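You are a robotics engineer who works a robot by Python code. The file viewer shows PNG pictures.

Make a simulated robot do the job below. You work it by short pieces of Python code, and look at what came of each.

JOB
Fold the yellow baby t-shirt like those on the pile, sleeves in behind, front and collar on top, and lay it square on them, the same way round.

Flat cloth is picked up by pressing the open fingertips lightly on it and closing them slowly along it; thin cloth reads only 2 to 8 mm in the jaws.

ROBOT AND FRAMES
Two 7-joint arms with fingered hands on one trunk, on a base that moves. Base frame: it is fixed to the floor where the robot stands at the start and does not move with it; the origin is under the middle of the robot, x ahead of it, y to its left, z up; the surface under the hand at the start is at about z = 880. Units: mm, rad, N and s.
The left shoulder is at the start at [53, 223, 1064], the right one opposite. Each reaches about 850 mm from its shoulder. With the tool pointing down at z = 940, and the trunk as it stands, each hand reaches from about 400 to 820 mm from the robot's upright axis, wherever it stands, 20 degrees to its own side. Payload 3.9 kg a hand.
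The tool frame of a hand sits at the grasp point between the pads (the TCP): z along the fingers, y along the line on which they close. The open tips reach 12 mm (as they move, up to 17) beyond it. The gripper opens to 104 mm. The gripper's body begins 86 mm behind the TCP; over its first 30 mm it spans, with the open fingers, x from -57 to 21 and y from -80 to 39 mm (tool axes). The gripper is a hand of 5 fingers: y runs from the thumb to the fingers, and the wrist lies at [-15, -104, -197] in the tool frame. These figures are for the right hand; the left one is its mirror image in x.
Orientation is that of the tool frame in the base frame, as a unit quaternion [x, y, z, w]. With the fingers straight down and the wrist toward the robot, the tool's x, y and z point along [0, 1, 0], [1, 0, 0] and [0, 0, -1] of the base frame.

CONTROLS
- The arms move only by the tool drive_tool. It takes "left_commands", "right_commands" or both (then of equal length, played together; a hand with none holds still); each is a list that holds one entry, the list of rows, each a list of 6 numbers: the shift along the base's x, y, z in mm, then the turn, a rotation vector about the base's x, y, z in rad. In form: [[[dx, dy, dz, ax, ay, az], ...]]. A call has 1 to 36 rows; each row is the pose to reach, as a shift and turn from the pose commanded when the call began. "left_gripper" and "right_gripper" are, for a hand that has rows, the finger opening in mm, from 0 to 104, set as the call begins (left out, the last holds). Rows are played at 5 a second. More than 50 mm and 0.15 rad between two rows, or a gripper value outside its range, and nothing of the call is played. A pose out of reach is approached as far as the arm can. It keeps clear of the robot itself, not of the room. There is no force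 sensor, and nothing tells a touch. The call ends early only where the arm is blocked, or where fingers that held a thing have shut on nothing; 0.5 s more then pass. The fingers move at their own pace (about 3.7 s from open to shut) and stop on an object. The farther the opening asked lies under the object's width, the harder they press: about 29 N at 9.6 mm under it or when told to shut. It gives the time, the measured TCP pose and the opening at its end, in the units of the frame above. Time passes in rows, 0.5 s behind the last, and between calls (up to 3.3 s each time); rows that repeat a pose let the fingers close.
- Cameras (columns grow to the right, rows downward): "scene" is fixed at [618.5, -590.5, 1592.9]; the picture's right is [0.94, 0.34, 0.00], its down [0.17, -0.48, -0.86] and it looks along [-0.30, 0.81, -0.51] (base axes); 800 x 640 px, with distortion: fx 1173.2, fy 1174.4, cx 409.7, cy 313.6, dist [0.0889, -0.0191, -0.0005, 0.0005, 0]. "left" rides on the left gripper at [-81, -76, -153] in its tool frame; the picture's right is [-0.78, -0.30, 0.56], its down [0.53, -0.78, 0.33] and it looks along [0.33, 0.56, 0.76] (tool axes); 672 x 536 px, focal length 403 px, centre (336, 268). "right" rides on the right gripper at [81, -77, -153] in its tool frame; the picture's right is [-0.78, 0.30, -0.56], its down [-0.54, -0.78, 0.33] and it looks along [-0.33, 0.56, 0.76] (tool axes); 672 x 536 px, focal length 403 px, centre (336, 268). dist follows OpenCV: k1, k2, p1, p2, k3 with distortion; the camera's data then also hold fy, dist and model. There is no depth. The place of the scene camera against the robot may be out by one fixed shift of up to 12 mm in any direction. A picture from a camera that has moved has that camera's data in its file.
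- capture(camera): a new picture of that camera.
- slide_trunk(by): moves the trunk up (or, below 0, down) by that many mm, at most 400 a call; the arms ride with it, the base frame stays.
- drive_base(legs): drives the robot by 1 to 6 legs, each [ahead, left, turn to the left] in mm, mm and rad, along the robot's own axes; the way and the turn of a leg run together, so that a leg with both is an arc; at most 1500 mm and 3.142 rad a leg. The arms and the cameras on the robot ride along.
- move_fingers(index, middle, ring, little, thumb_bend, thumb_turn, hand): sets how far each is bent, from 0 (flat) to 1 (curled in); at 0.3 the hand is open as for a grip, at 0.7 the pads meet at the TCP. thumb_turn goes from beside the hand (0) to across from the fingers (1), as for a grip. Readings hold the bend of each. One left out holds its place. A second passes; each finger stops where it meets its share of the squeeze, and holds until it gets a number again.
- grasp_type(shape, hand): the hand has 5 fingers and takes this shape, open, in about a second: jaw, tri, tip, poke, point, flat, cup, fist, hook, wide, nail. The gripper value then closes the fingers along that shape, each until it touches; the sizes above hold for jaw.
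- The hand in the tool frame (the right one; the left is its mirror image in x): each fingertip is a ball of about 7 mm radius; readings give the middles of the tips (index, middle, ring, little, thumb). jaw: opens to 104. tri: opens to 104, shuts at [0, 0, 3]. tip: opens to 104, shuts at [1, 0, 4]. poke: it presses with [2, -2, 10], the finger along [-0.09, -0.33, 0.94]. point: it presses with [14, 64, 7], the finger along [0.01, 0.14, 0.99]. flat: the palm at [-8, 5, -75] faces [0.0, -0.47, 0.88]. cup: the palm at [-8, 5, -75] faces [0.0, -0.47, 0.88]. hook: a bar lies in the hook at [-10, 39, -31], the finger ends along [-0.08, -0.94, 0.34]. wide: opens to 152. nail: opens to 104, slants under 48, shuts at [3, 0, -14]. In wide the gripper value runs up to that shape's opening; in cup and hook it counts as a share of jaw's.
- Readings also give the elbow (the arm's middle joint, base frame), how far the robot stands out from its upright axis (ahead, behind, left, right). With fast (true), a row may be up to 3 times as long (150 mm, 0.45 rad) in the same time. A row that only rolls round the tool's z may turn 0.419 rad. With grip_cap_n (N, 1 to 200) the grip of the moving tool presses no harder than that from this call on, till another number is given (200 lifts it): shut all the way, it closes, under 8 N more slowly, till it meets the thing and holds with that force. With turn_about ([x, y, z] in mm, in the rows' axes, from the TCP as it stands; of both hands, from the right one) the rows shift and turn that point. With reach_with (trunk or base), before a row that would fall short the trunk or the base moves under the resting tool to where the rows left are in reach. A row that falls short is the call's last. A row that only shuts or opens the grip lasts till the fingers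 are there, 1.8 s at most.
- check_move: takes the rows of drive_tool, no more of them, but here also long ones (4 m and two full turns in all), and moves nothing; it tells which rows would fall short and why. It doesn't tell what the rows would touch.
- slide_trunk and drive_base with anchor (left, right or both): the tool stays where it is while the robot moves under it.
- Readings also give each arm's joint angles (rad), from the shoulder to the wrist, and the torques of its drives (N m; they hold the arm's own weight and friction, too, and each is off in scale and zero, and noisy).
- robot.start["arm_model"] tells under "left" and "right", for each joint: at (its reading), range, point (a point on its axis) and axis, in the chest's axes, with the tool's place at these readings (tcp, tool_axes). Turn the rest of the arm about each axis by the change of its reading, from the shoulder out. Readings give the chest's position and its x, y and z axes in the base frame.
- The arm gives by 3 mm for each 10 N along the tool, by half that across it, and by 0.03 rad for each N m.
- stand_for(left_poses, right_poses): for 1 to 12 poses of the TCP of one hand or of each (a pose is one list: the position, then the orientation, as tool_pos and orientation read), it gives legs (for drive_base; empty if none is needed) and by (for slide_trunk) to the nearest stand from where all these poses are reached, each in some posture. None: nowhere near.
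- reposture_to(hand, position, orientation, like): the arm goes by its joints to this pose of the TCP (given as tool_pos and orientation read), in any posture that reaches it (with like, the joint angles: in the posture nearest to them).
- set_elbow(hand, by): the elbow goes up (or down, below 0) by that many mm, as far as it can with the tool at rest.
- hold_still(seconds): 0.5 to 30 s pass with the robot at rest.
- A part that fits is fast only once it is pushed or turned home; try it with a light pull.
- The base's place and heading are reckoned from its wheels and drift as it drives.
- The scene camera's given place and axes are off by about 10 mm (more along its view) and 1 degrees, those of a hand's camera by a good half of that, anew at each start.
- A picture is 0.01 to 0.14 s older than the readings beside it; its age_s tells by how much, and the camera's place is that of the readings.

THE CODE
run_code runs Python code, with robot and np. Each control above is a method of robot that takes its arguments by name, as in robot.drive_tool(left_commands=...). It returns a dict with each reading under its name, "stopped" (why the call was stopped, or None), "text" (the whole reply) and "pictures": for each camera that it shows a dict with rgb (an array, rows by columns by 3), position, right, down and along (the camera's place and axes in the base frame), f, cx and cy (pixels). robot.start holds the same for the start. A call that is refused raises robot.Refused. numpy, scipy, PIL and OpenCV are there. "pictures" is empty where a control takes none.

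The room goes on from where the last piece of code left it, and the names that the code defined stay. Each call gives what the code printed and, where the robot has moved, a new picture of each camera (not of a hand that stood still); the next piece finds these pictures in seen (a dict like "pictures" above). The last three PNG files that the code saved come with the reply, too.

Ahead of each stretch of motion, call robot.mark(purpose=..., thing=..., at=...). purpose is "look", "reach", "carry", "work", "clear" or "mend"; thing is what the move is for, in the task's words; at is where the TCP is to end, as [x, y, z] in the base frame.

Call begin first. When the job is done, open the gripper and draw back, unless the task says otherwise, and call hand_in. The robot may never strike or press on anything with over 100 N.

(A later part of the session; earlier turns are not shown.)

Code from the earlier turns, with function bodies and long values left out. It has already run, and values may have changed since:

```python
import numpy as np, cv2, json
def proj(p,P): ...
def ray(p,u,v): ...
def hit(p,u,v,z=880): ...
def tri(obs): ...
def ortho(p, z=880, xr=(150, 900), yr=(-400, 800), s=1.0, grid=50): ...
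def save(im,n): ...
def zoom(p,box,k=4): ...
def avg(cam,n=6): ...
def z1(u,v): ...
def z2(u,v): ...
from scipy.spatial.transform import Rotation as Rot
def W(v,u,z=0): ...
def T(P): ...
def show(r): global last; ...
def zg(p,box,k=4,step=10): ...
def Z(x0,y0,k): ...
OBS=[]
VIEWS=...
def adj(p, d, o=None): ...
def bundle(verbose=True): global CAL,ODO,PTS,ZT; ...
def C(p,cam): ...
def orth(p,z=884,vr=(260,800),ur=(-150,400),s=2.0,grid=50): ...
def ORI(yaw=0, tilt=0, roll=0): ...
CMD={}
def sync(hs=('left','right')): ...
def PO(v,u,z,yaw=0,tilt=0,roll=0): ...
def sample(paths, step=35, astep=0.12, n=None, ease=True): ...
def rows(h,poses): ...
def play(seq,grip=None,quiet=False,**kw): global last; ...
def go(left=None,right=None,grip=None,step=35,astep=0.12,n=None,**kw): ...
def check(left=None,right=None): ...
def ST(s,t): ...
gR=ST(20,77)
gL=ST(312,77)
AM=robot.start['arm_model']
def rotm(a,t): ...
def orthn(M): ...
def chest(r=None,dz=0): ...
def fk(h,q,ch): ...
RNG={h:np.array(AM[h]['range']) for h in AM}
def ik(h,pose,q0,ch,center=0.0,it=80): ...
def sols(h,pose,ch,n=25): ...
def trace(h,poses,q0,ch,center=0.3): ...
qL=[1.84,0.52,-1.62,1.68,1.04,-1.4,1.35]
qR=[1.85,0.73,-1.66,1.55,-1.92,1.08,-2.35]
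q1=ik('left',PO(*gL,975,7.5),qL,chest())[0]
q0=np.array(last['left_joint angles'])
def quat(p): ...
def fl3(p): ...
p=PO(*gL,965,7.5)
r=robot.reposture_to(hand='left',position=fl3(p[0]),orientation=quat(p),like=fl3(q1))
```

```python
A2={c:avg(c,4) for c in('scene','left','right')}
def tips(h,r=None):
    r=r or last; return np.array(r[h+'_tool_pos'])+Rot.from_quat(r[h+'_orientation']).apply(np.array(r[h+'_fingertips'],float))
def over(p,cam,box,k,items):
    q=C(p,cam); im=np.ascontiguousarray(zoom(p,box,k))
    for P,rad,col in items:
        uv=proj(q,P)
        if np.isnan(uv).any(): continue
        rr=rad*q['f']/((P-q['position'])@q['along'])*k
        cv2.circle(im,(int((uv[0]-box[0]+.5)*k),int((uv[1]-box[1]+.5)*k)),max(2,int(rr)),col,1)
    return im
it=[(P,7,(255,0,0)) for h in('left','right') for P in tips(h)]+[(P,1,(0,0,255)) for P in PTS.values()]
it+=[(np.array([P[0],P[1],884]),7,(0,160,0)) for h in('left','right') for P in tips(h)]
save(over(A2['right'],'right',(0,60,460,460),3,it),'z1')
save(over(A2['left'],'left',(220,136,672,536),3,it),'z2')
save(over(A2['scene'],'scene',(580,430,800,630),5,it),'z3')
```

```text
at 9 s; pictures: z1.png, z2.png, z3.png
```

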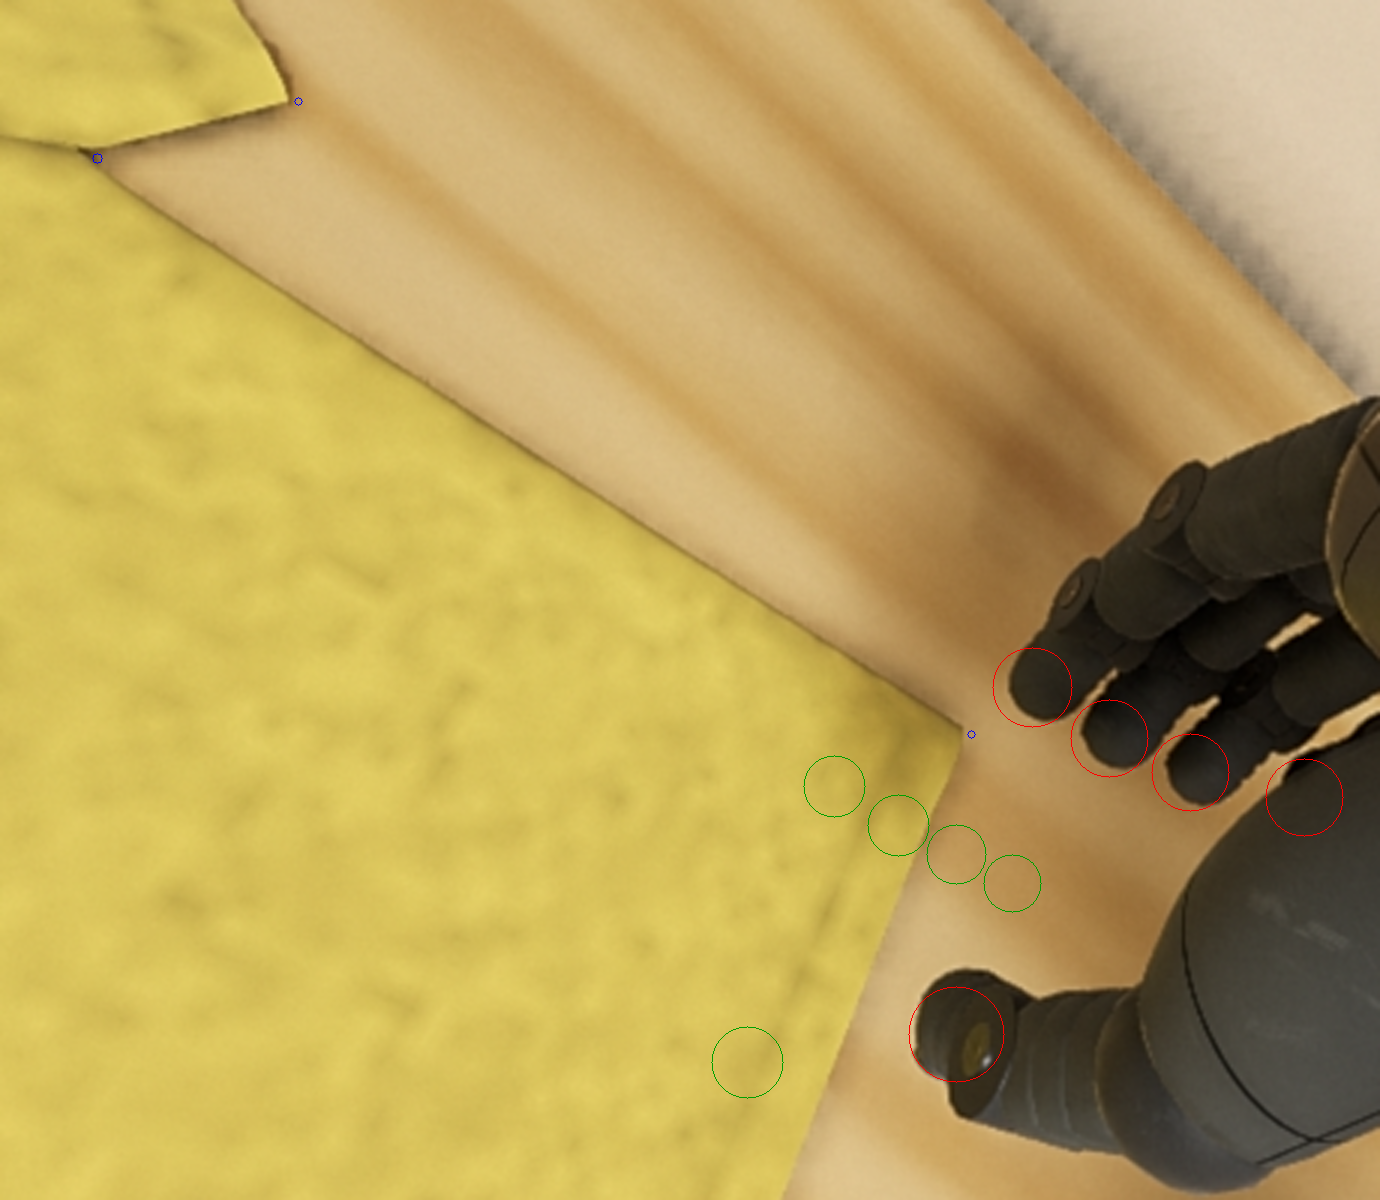

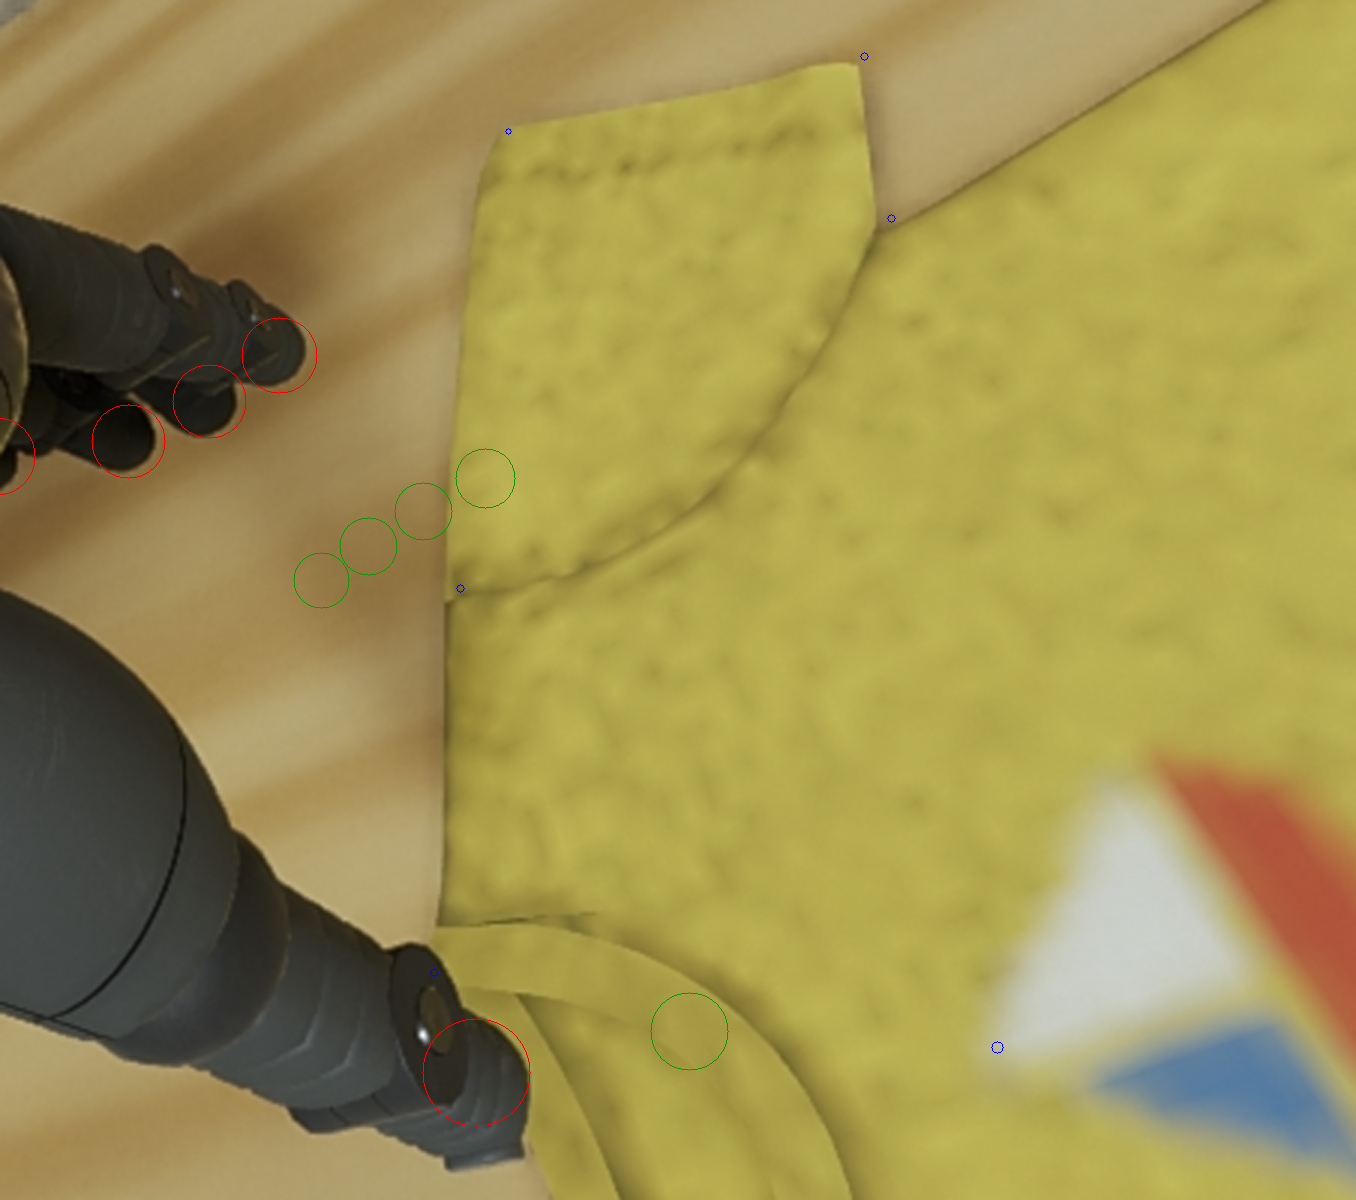

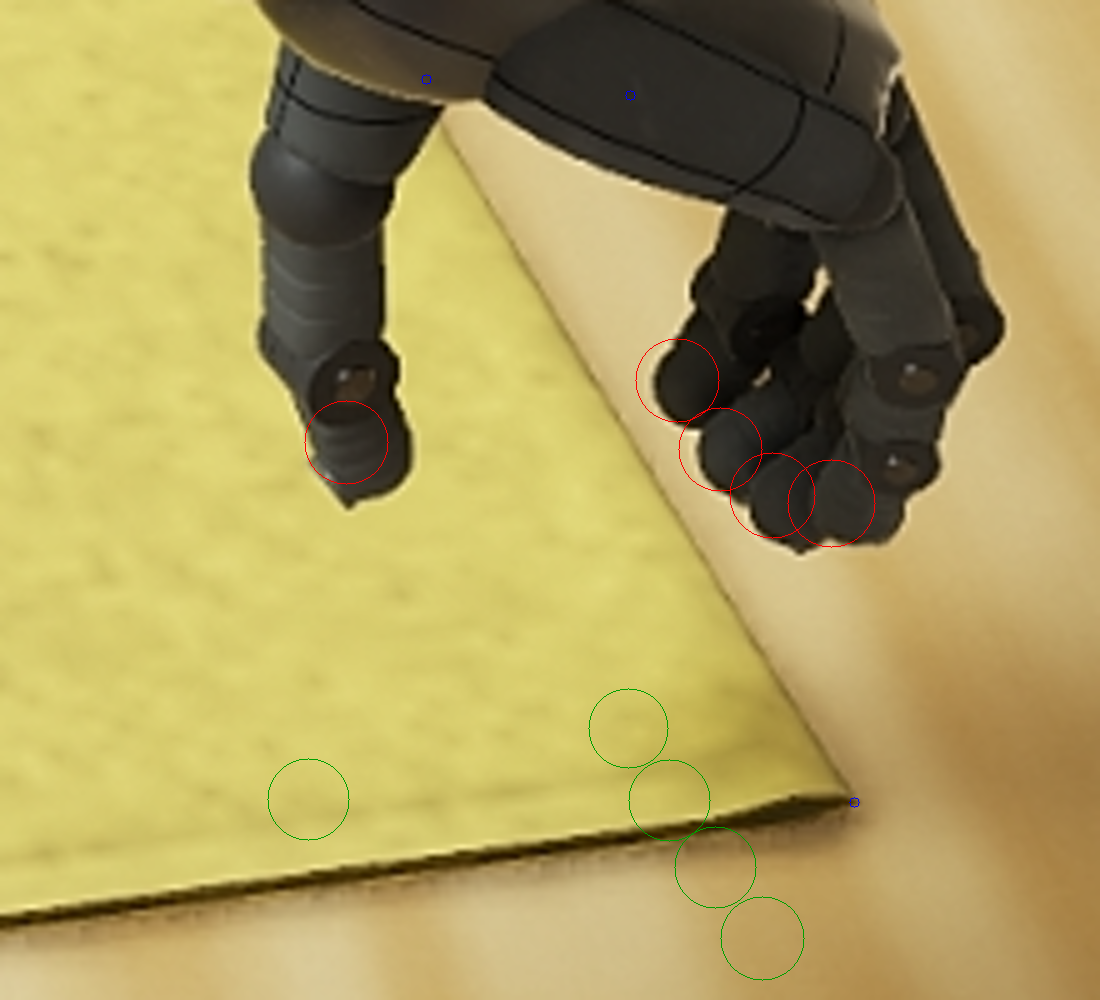

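```python
VIEWS['l2']=('left',A2['left'],None);VIEWS['r2']=('right',A2['right'],None)
f=Z(0,60,3)
for k,a in {'far_sl_low':(289,101),'far_pit':(80,150),'far_hem':(965,730)}.items(): OBS.append(('r2',k,*f(*a)))
f=Z(220,136,3)
for k,a in {'far_sl_low':(858,64),'far_pit':(876,231),'far_sl_top':(503,130),'far_sh':(445,600),'boat_top':(995,1055)}.items(): OBS.append(('l2',k,*f(*a)))
bundle()
P={k:T(v)[:2] for k,v in PTS.items()}
hm=(P['near_hem']+P['far_hem'])/2; cm=(P['near_col']+P['far_col'])/2
es=(cm-hm)/np.linalg.norm(cm-hm); et=np.array([es[1],-es[0]])
gR=ST(22,77);gL=ST(310,77);print(gR,gL)
sync(['left'])
robot.mark(purpose='reach',thing='yellow baby t-shirt',at=fl3(W(*gR,892)))
r=go(left=[PO(*gL,903,7.5)],right=[PO(*gR,903,7.5)],grip={'left':44},n=9)
def feel(h,r,ref):
    P_,R_,J,pt=fk(h,r[h+'_joint angles'],chest(r))
    dt=np.array(r[h+'_joint torques'])-np.array(ref[h+'_joint torques'])
    sig=np.array([.4,.4,.25,.25,.06,.06,.06]); A=J[:3].T/1000
    F=np.linalg.lstsq(np.vstack([A/sig[:,None],np.eye(3)/15]),np.concatenate([-dt/sig,np.zeros(3)]),rcond=None)[0]
    return T(F),dt
print(r['left_joint torques'],r['right_joint torques'],r['left_fingertips'],r['right_fingertips'])
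REF=r
```

```text
cost 29.470966196869107 n 63 ZT 881.0563064720269 +- 3.0679614985848627
scene [-3.82  0.47  1.05] [-0.07  0.33  1.24]
left [ 2.52 -5.89  1.83] [-0.16 -0.   -0.3 ]
right [-2.65  0.14 -5.83] [ 0.01 -0.1  -0.22]
{'o0': (array([-0.13, -0.23]), np.float64(-0.05787241050938096))}
boat_top [492.25 187.88 884.77]
ext_front [287.68 526.16 881.19]
ext_in [584.27 524.11 880.86]
far_col [523.35 285.51 884.57]
far_hem [656.93 -56.31 887.25]
far_pit [633.85 147.68 883.85]
far_sh [595.72 258.93 886.78]
far_sl_low [670.73 135.96 886.32]
far_sl_top [705.55 213.79 885.22]
near_col [431.02 273.57 884.49]
near_hem [390.93 -90.67 884.24]
near_pit [362.5  111.9  884.21]
near_sh [369.73 230.2  885.1 ]
near_sl_low [329.81  91.25 885.53]
near_sl_top [275.39 158.36 885.12]
p_boat [435.58 625.26 939.71]
p_col [523.35 585.04 933.03]
p_hem [512.5  555.3  926.56]
p_hull [393.84 600.81 941.42]
worst [(1.9, 'r1', 'far_hem'), (2.0, 'l2', 'far_sl_top'), (2.0, 'r1', 'far_pit'), (2.0, 'r1', 'near_col'), (2.4, 'l0', 'far_sh')]
[597.37 -41.57] [559.57 243.94]
t 11.2 stopped None
left vuz [558.47 244.21 902.7 ] gap 44.3 q [0.506, 0.863, -0.001, 0.0] elbow [ 316.81  517.54 1084.  ] j [1.785, 0.529, -1.552, 1.7, 1.007, -1.45, 1.335]
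right vuz [597.38 -43.14 901.8 ] gap 43.2 q [0.508, 0.862, -0.001, 0.0] elbow [ 274.77 -280.47 1085.  ] j [1.801, 0.731, -1.587, 1.571, -1.958, 1.129, -2.344]
left err [-1.1   0.28 -0.3 ] 0.002 rows 9
right err [ 0.01 -1.57 -1.2 ] 0.004 rows 9
[18.04, -0.39, 6.85, -0.16, -0.7, 0.24, -0.07] [16.27, -0.37, 7.34, -0.42, -0.45, -0.5, 0.02] [[-5.9, 29.1, 3.4], [11.0, 28.9, 4.8], [27.2, 30.4, -0.8], [43.2, 32.0, -12.2], [0.0, -29.2, 2.7]] [[6.5, 28.8, 4.2], [-11.0, 28.8, 4.1], [-26.9, 30.1, 0.2], [-43.2, 31.1, -11.8], [-0.2, -30.1, 2.8]]
at 11 s; pictures: scene, right, left
```

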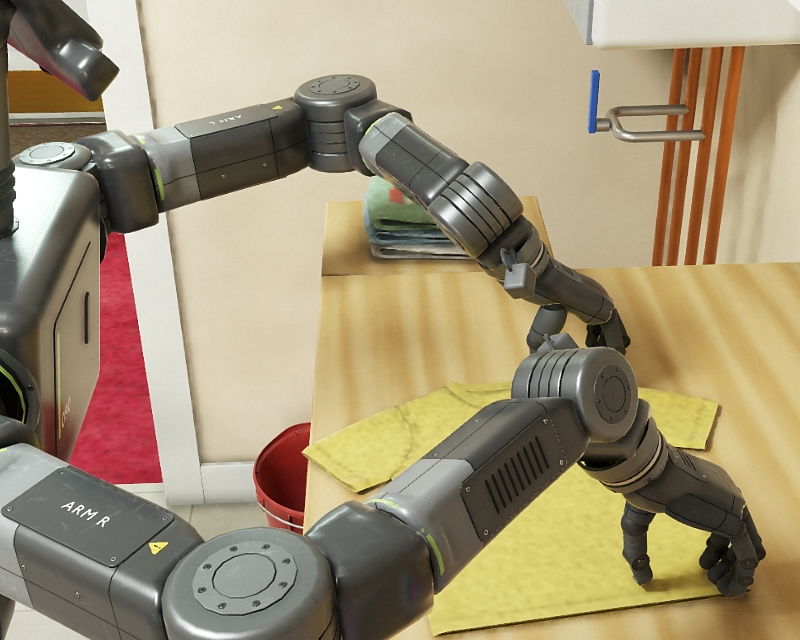

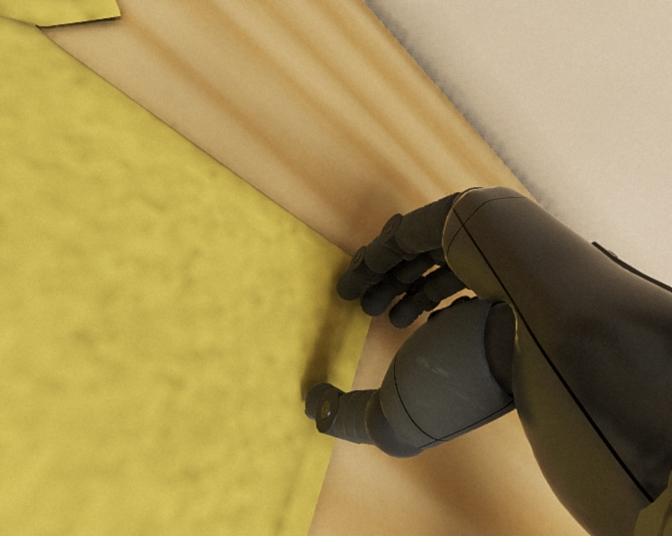

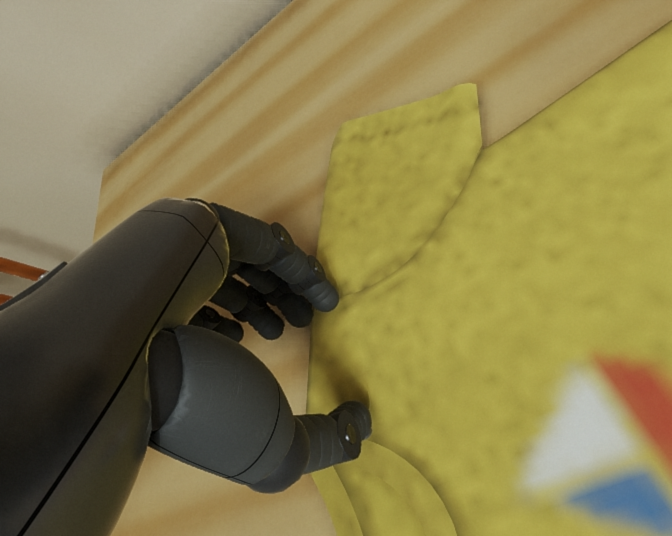

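```python
def rep(r,hs=('left','right')):
    for h in hs:
        F,dt=feel(h,r,REF); print(h,'z',r[h+'_tool_pos'][2],'cmd',round(CMD[h][0][2],1),'F',F,'dt',dt,'gap',r[h+'_finger_gap'],'tips',[r[h+'_fingertips'][i] for i in(0,1,4)])
r=go(left=[PO(*gL,893,7.5)],right=[PO(*gR,893,7.5)],n=3,quiet=True); rep(r)
```

```text
left z 893.4 cmd 893.0 F [-0.3  -0.07  3.41] dt [-2.33 -0.1  -1.19  0.45  0.21 -0.14  0.  ] gap 44.8 tips [[-5.9, 29.1, 3.4], [11.0, 28.9, 4.8], [0.0, -29.2, 2.7]]
right z 893.4 cmd 893.0 F [ 0.03 -0.22  2.94] dt [-1.84 -0.5  -1.03 -0.1   0.21  0.22 -0.03] gap 43.5 tips [[6.5, 28.8, 4.2], [-11.0, 28.8, 4.1], [-0.2, -30.1, 2.8]]
at 13 s; pictures: scene, right, left
```

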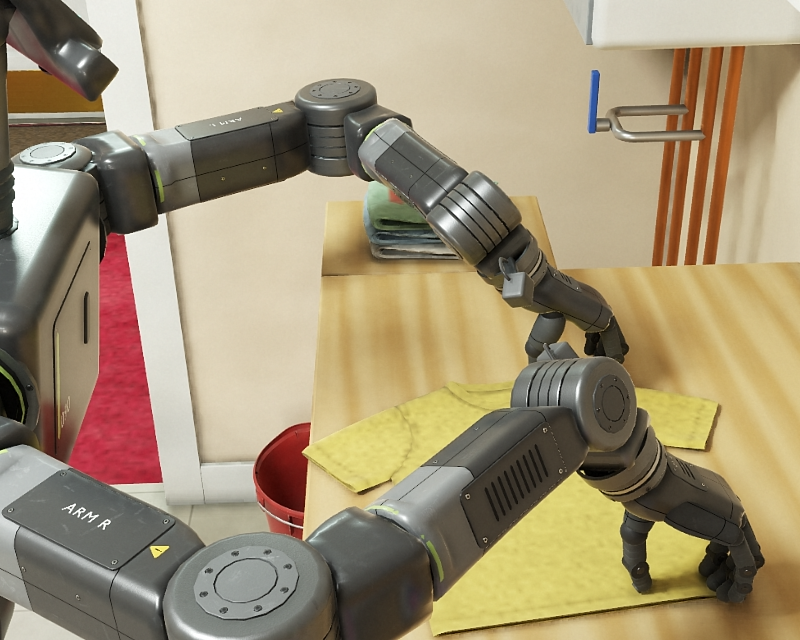

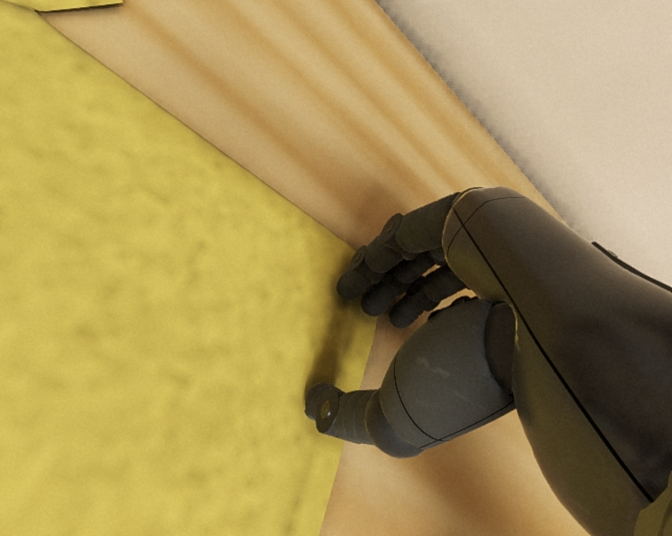

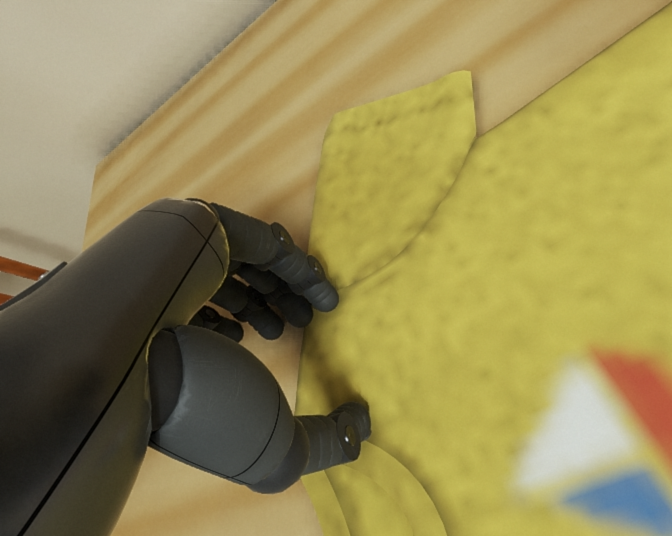

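```python
robot.mark(purpose='work',thing='yellow baby t-shirt (pinch the fold line)',at=fl3(W(*gR,892)))
seq={'left':[PO(*gL,z,7.5) for z in np.linspace(892,891.5,9)],'right':[PO(*gR,z,7.5) for z in np.linspace(892,891.5,9)]}
r=play(seq,grip={'left':0,'right':0}); rep(r)
B={c:avg(c,4) for c in('scene','left','right')}
save(zoom(B['scene'],(580,480,800,640),5),'z1');save(zoom(B['right'],(200,180,460,460),4),'z2');save(zoom(B['left'],(200,200,480,500),4),'z3')
```

```text
t 15.3 stopped None
left vuz [558.66 243.6  894.5 ] gap 0.0 q [0.507, 0.862, 0.001, 0.002] elbow [ 317.74  517.17 1079.  ] j [1.766, 0.529, -1.557, 1.7, 0.986, -1.436, 1.342]
right vuz [596.96 -42.86 894.  ] gap 0.0 q [0.508, 0.862, 0.0, 0.0] elbow [ 276.07 -279.91 1081.  ] j [1.785, 0.731, -1.59, 1.569, -1.972, 1.114, -2.339]
left err [-0.91 -0.34  3.  ] 0.005 rows 9
right err [-0.42 -1.29  2.5 ] 0.004 rows 9
left z 894.5 cmd 891.5 F [ 0.83 -0.92  7.63] dt [-4.74  0.25 -2.85  0.13  0.81 -0.52 -0.16] gap 0.0 tips [[-6.3, 3.8, 3.9], [10.7, 3.1, 4.3], [0.0, -10.7, 3.8]]
right z 894.0 cmd 891.5 F [-1.61  0.05  6.86] dt [-3.53  0.25 -2.8  -0.04  0.12  0.39 -0.02] gap 0.0 tips [[7.0, 2.5, 5.0], [-11.2, 4.1, 4.0], [-0.3, -10.9, 4.6]]
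at 16 s; pictures: scene, right, left, z1.png, z2.png, z3.png
```

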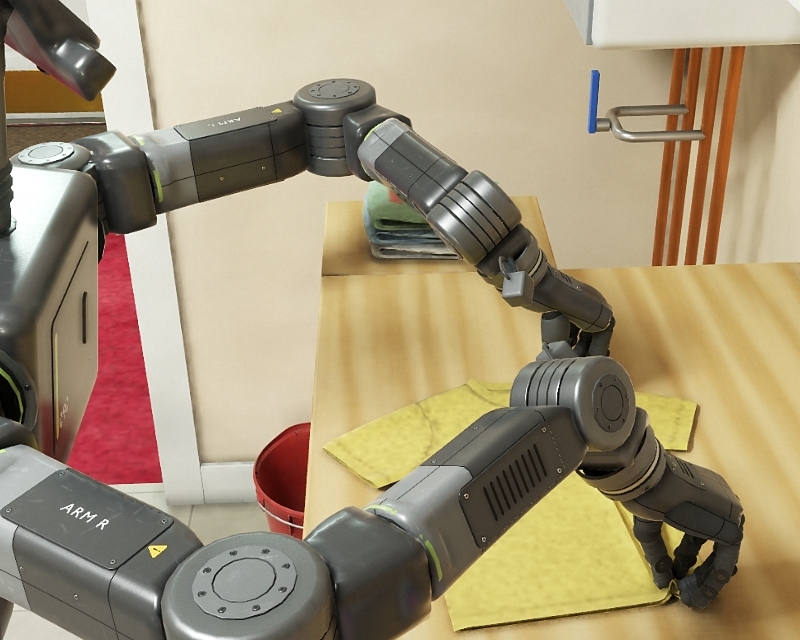

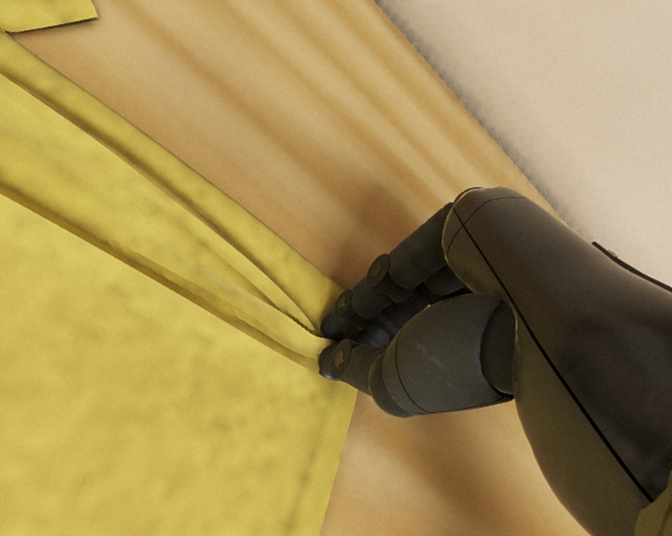

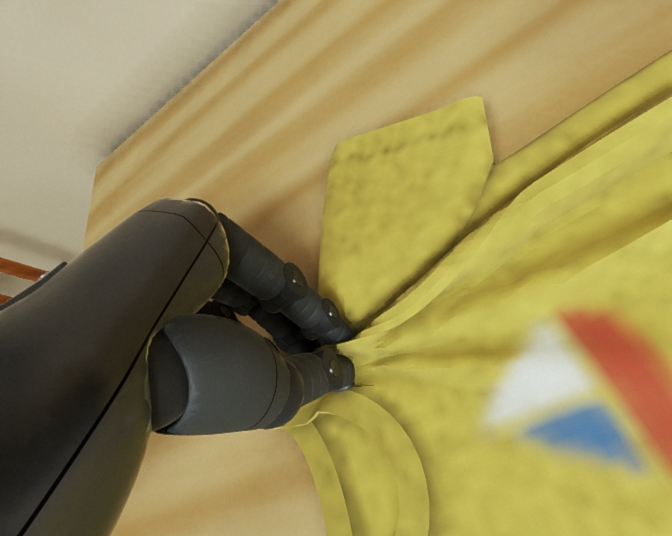

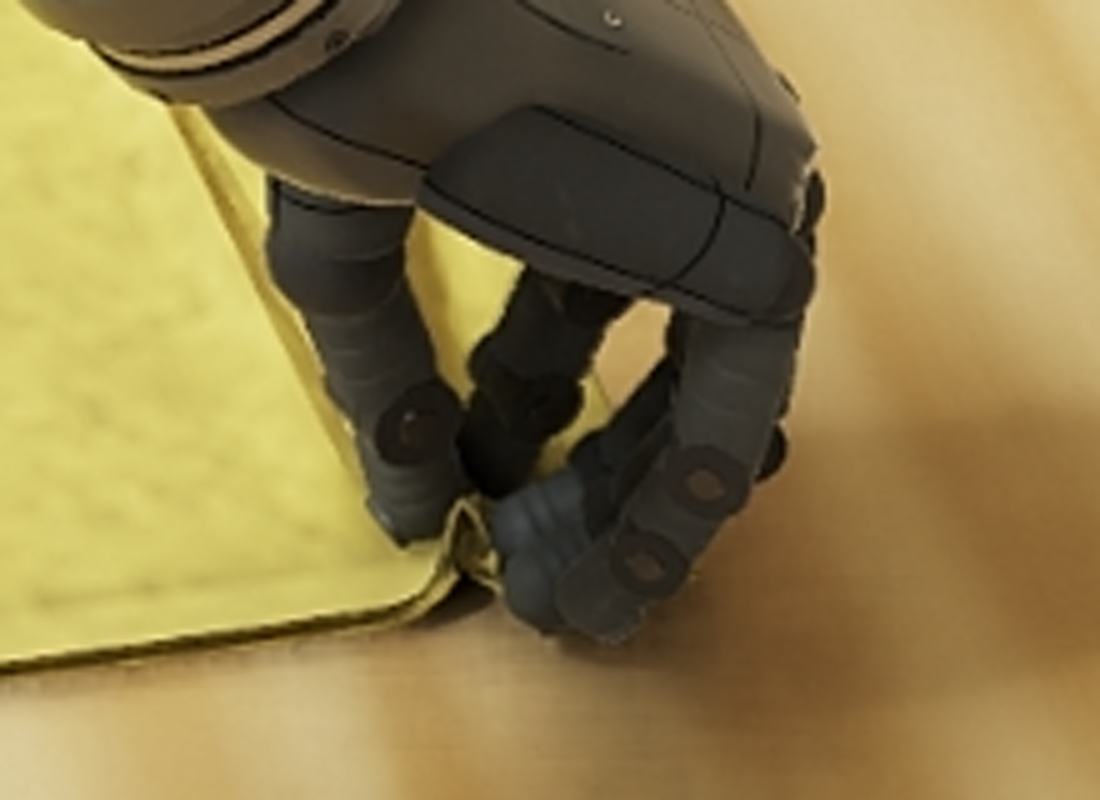

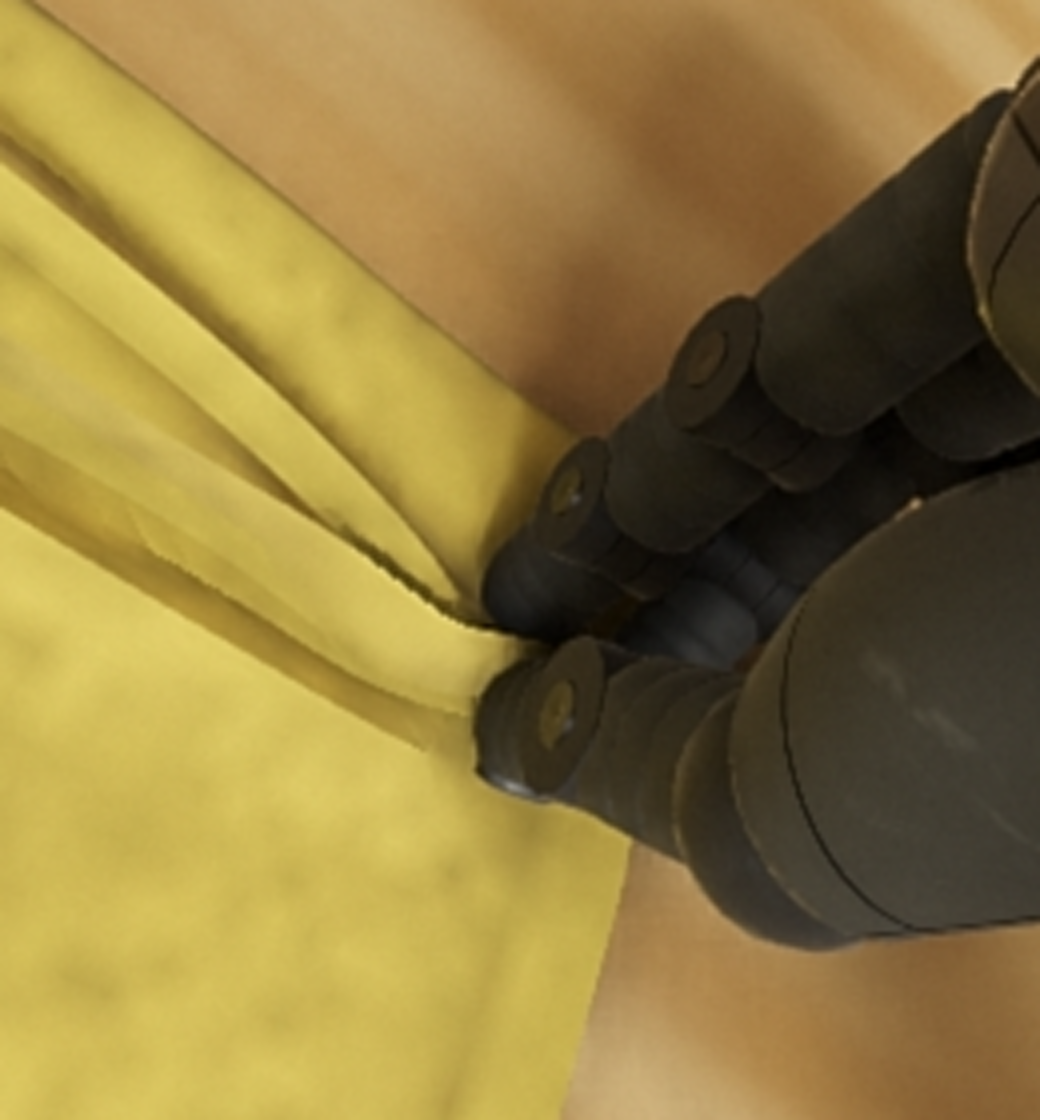

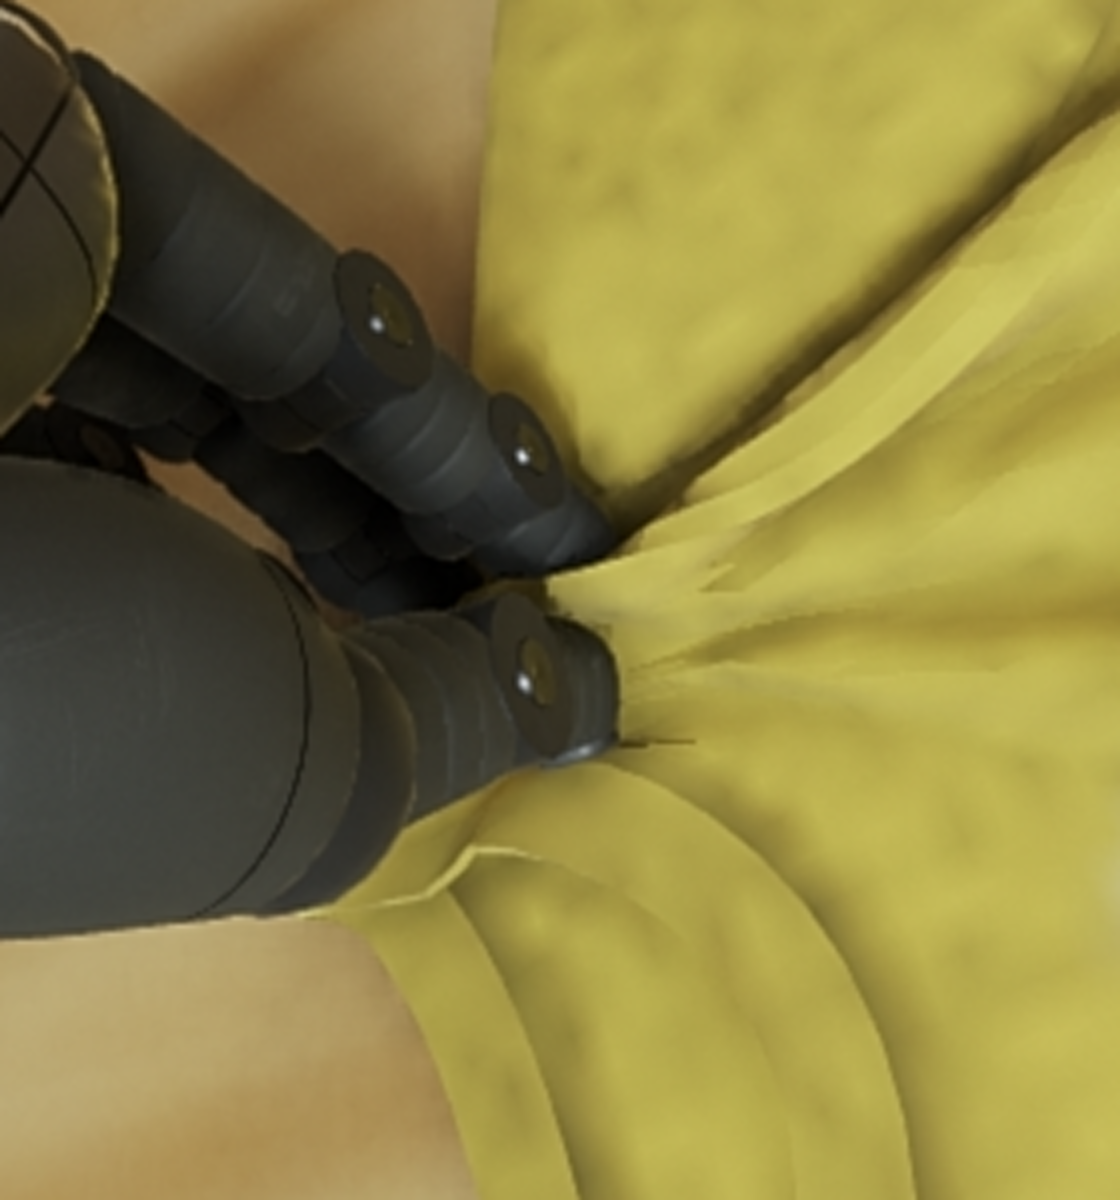

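```python
robot.mark(purpose='work',thing='yellow baby t-shirt (turn over and fold first side)',at=fl3(W(450,20,905)))
def pair(v,u,z,yaw,tilt=0,half=145.5):
    d=np.array([-np.sin(np.radians(yaw)),np.cos(np.radians(yaw))])*half
    return PO(v+d[0],u+d[1],z,yaw,tilt),PO(v-d[0],u-d[1],z,yaw,tilt)
mid=(gR+gL)/2;print(mid,np.linalg.norm(gR-gL))
w=[pair(*mid,905,7.5,0,144),pair(mid[0]+12,mid[1]+8,965,6.5,0,145)]
r=go(left=[a for a,b in w],right=[b for a,b in w],n=6)
B={c:avg(c,4) for c in('scene',)}
save(zoom(B['scene'],(480,400,800,640),4),'z1')
```

```text
[578.47 101.18] 288.00000000000006
t 17.7 stopped None
left vuz [572.18 253.5  964.  ] gap 0.0 q [0.514, 0.858, -0.002, -0.001] elbow [ 315.14  516.05 1112.  ] j [1.88, 0.524, -1.492, 1.613, 1.114, -1.491, 1.204]
right vuz [606.77 -36.33 964.2 ] gap 0.0 q [0.511, 0.859, -0.001, 0.0] elbow [ 282.54 -266.34 1115.  ] j [1.911, 0.677, -1.559, 1.485, -1.857, 1.22, -2.403]
left err [-1.88  0.25 -1.  ] 0.005 rows 6
right err [-0.12 -1.44 -0.8 ] 0.006 rows 6
at 18 s; pictures: scene, right, left, z1.png
```

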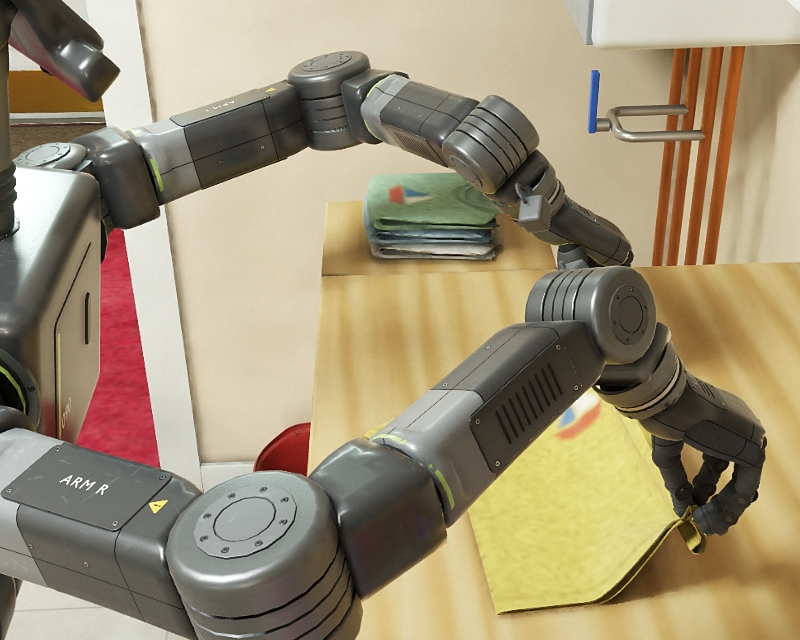

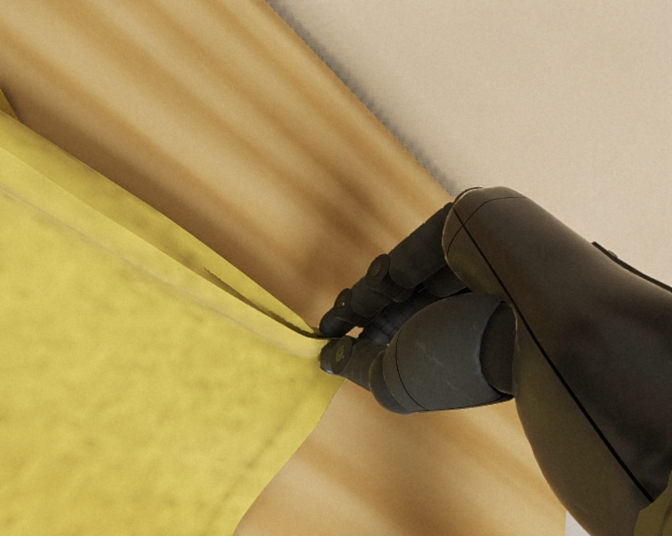

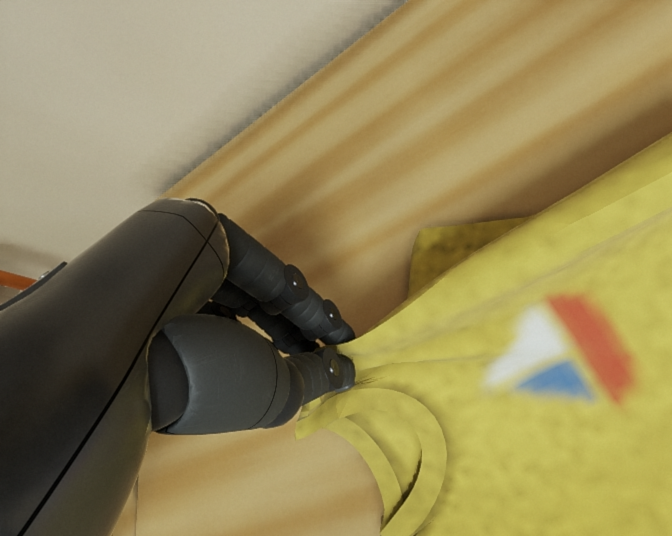

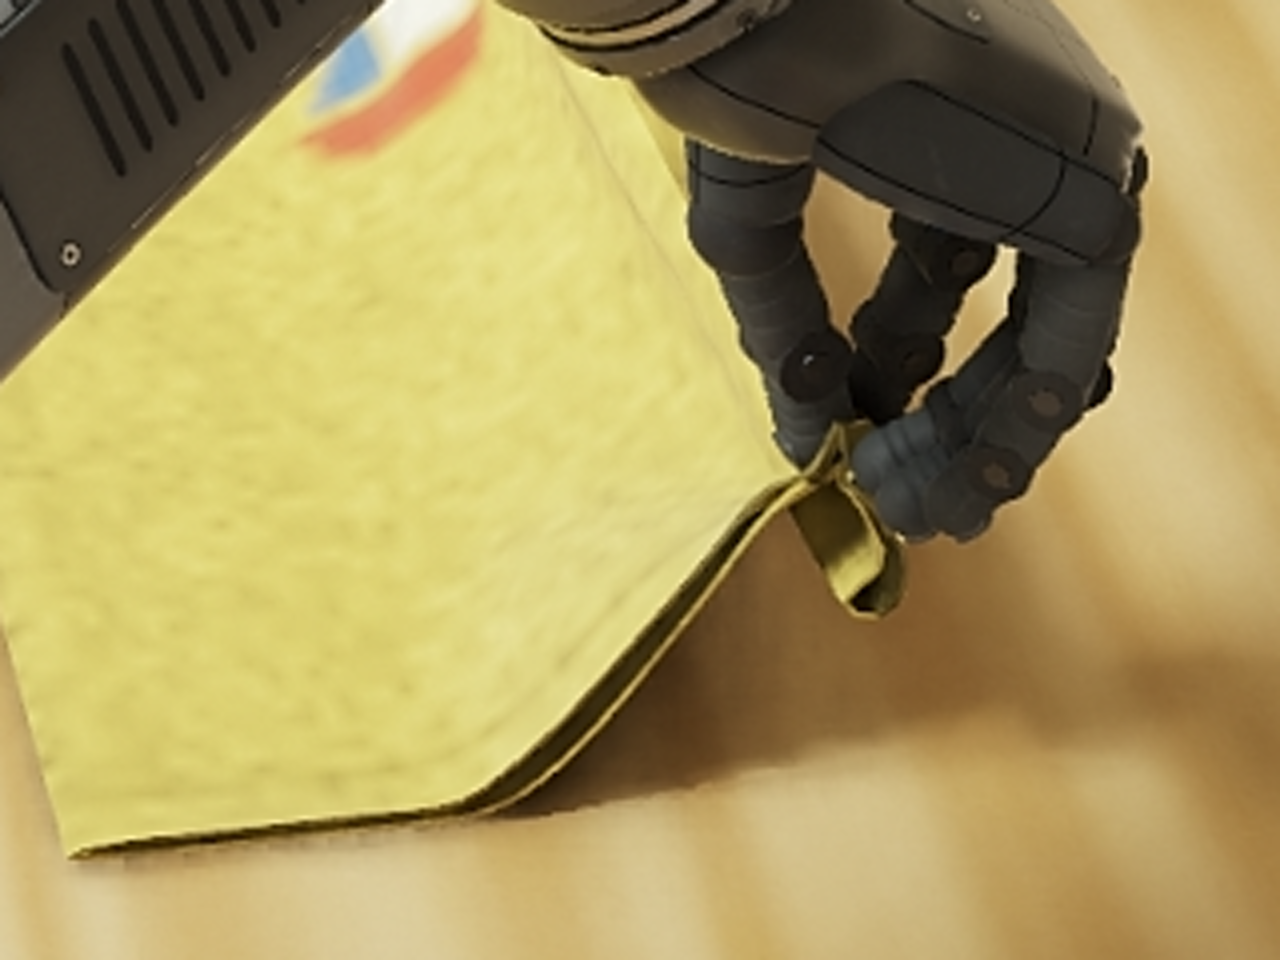

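```python
before={h:np.array(last[h+'_tool_pos']) for h in CMD}
r=robot.slide_trunk(by=100); show(r); print(r['chest position'],r['chest axes'],T(r['chest position']))
for h in CMD: print(h,T(np.array(r[h+'_tool_pos'])-before[h]))
if not r['stopped']:
    for h in CMD: CMD[h]=(CMD[h][0]+np.array(r[h+'_tool_pos'])-before[h],CMD[h][1])
    w=[pair(660,140,1135,3,5,145),pair(735,165,1172,0,10,145)]
    w2=[pair(600,165,1055,0,12,145),pair(450,165,905,0,18,145)]
    check(left=[a for a,b in w+w2],right=[b for a,b in w+w2])
```

```text
t 19.6 stopped None
left vuz [ 572.74  253.82 1063.  ] gap 0.0 q [0.514, 0.858, -0.002, -0.001] elbow [ 301.29  473.13 1123.  ] j [1.421, 0.374, -0.986, 1.477, 0.744, -1.703, 0.927]
right vuz [ 607.08  -36.34 1062.6 ] gap 0.0 q [0.514, 0.858, -0.001, -0.001] elbow [ 268.21 -245.57 1201.  ] j [1.709, 0.602, -1.447, 1.33, -1.911, 1.236, -2.498]
[-97.6, 121.3, 1175.4] [[0.9311, 0.3622, -0.0433], [-0.3625, 0.932, 0.0003], [0.0404, 0.0154, 0.9991]] [ -45.83  148.79 1175.4 ]
left [ 0.56  0.32 99.  ]
right [ 0.32 -0.02 98.4 ]
right hand would fall short: row 2 (row 2: the arm is stretched; short by 8.0 mm and 0.017 rad; another posture of the arm reaches the last pose; with reach_with the robot looks for a place from which the rows are in reach)
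left fingertips at the last pose, as now bent (base frame): [[311.0, 451.0, 903.0], [301.0, 466.0, 902.0], [291.0, 479.0, 904.0], [284.0, 493.0, 917.0], [297.0, 452.0, 900.0]]
right fingertips at the last pose, as now bent (base frame): [[414.0, 193.0, 902.0], [417.0, 173.0, 903.0], [421.0, 159.0, 905.0], [425.0, 143.0, 918.0], [404.0, 183.0, 900.0]]
at 20 s; pictures: scene, right, left
```

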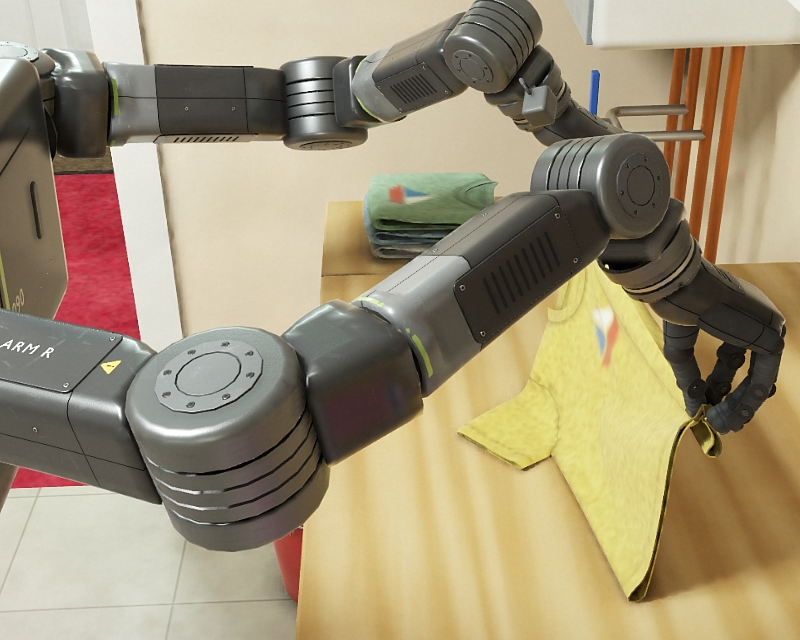

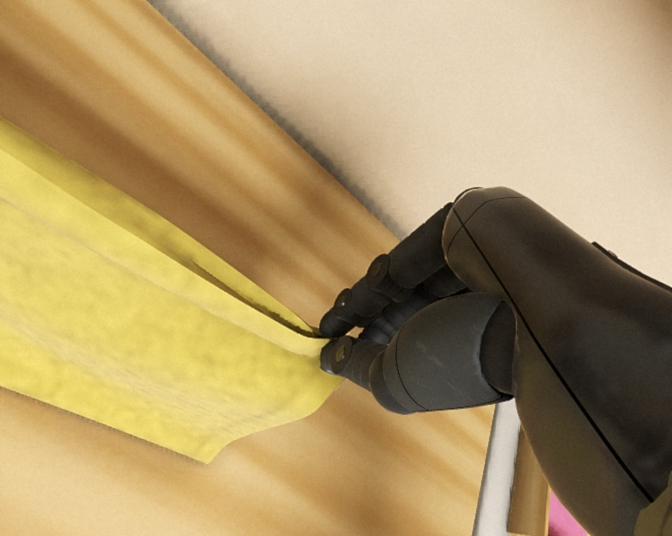

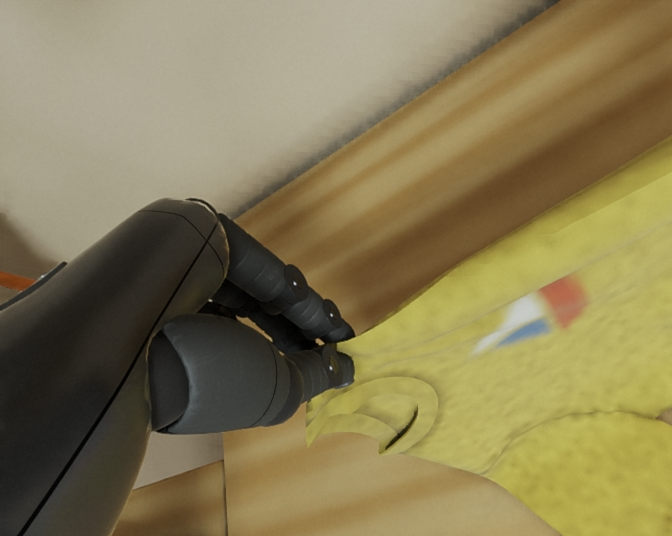

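```python
w=[pair(655,140,1140,3,6,145),pair(715,165,1188,0,12,145)]
r=go(left=[a for a,b in w],right=[b for a,b in w],step=28)
```

```text
t 23.5 stopped None
left vuz [ 712.52  310.02 1188.1 ] gap 0.0 q [0.559, 0.823, 0.085, 0.058] elbow [ 314.01  418.56 1219.  ] j [1.721, 0.199, -0.906, 0.707, 0.756, -1.288, 0.379]
right vuz [ 714.76   18.96 1188.8 ] gap 0.0 q [0.56, 0.822, 0.086, 0.059] elbow [ 303.06 -106.61 1262.  ] j [1.881, 0.152, -1.419, 0.607, -1.963, 1.131, -2.648]
left err [-2.48  0.02  0.1 ] 0.004 rows 9
right err [-0.24 -1.04  0.8 ] 0.004 rows 9
at 24 s; pictures: scene, right, left
```

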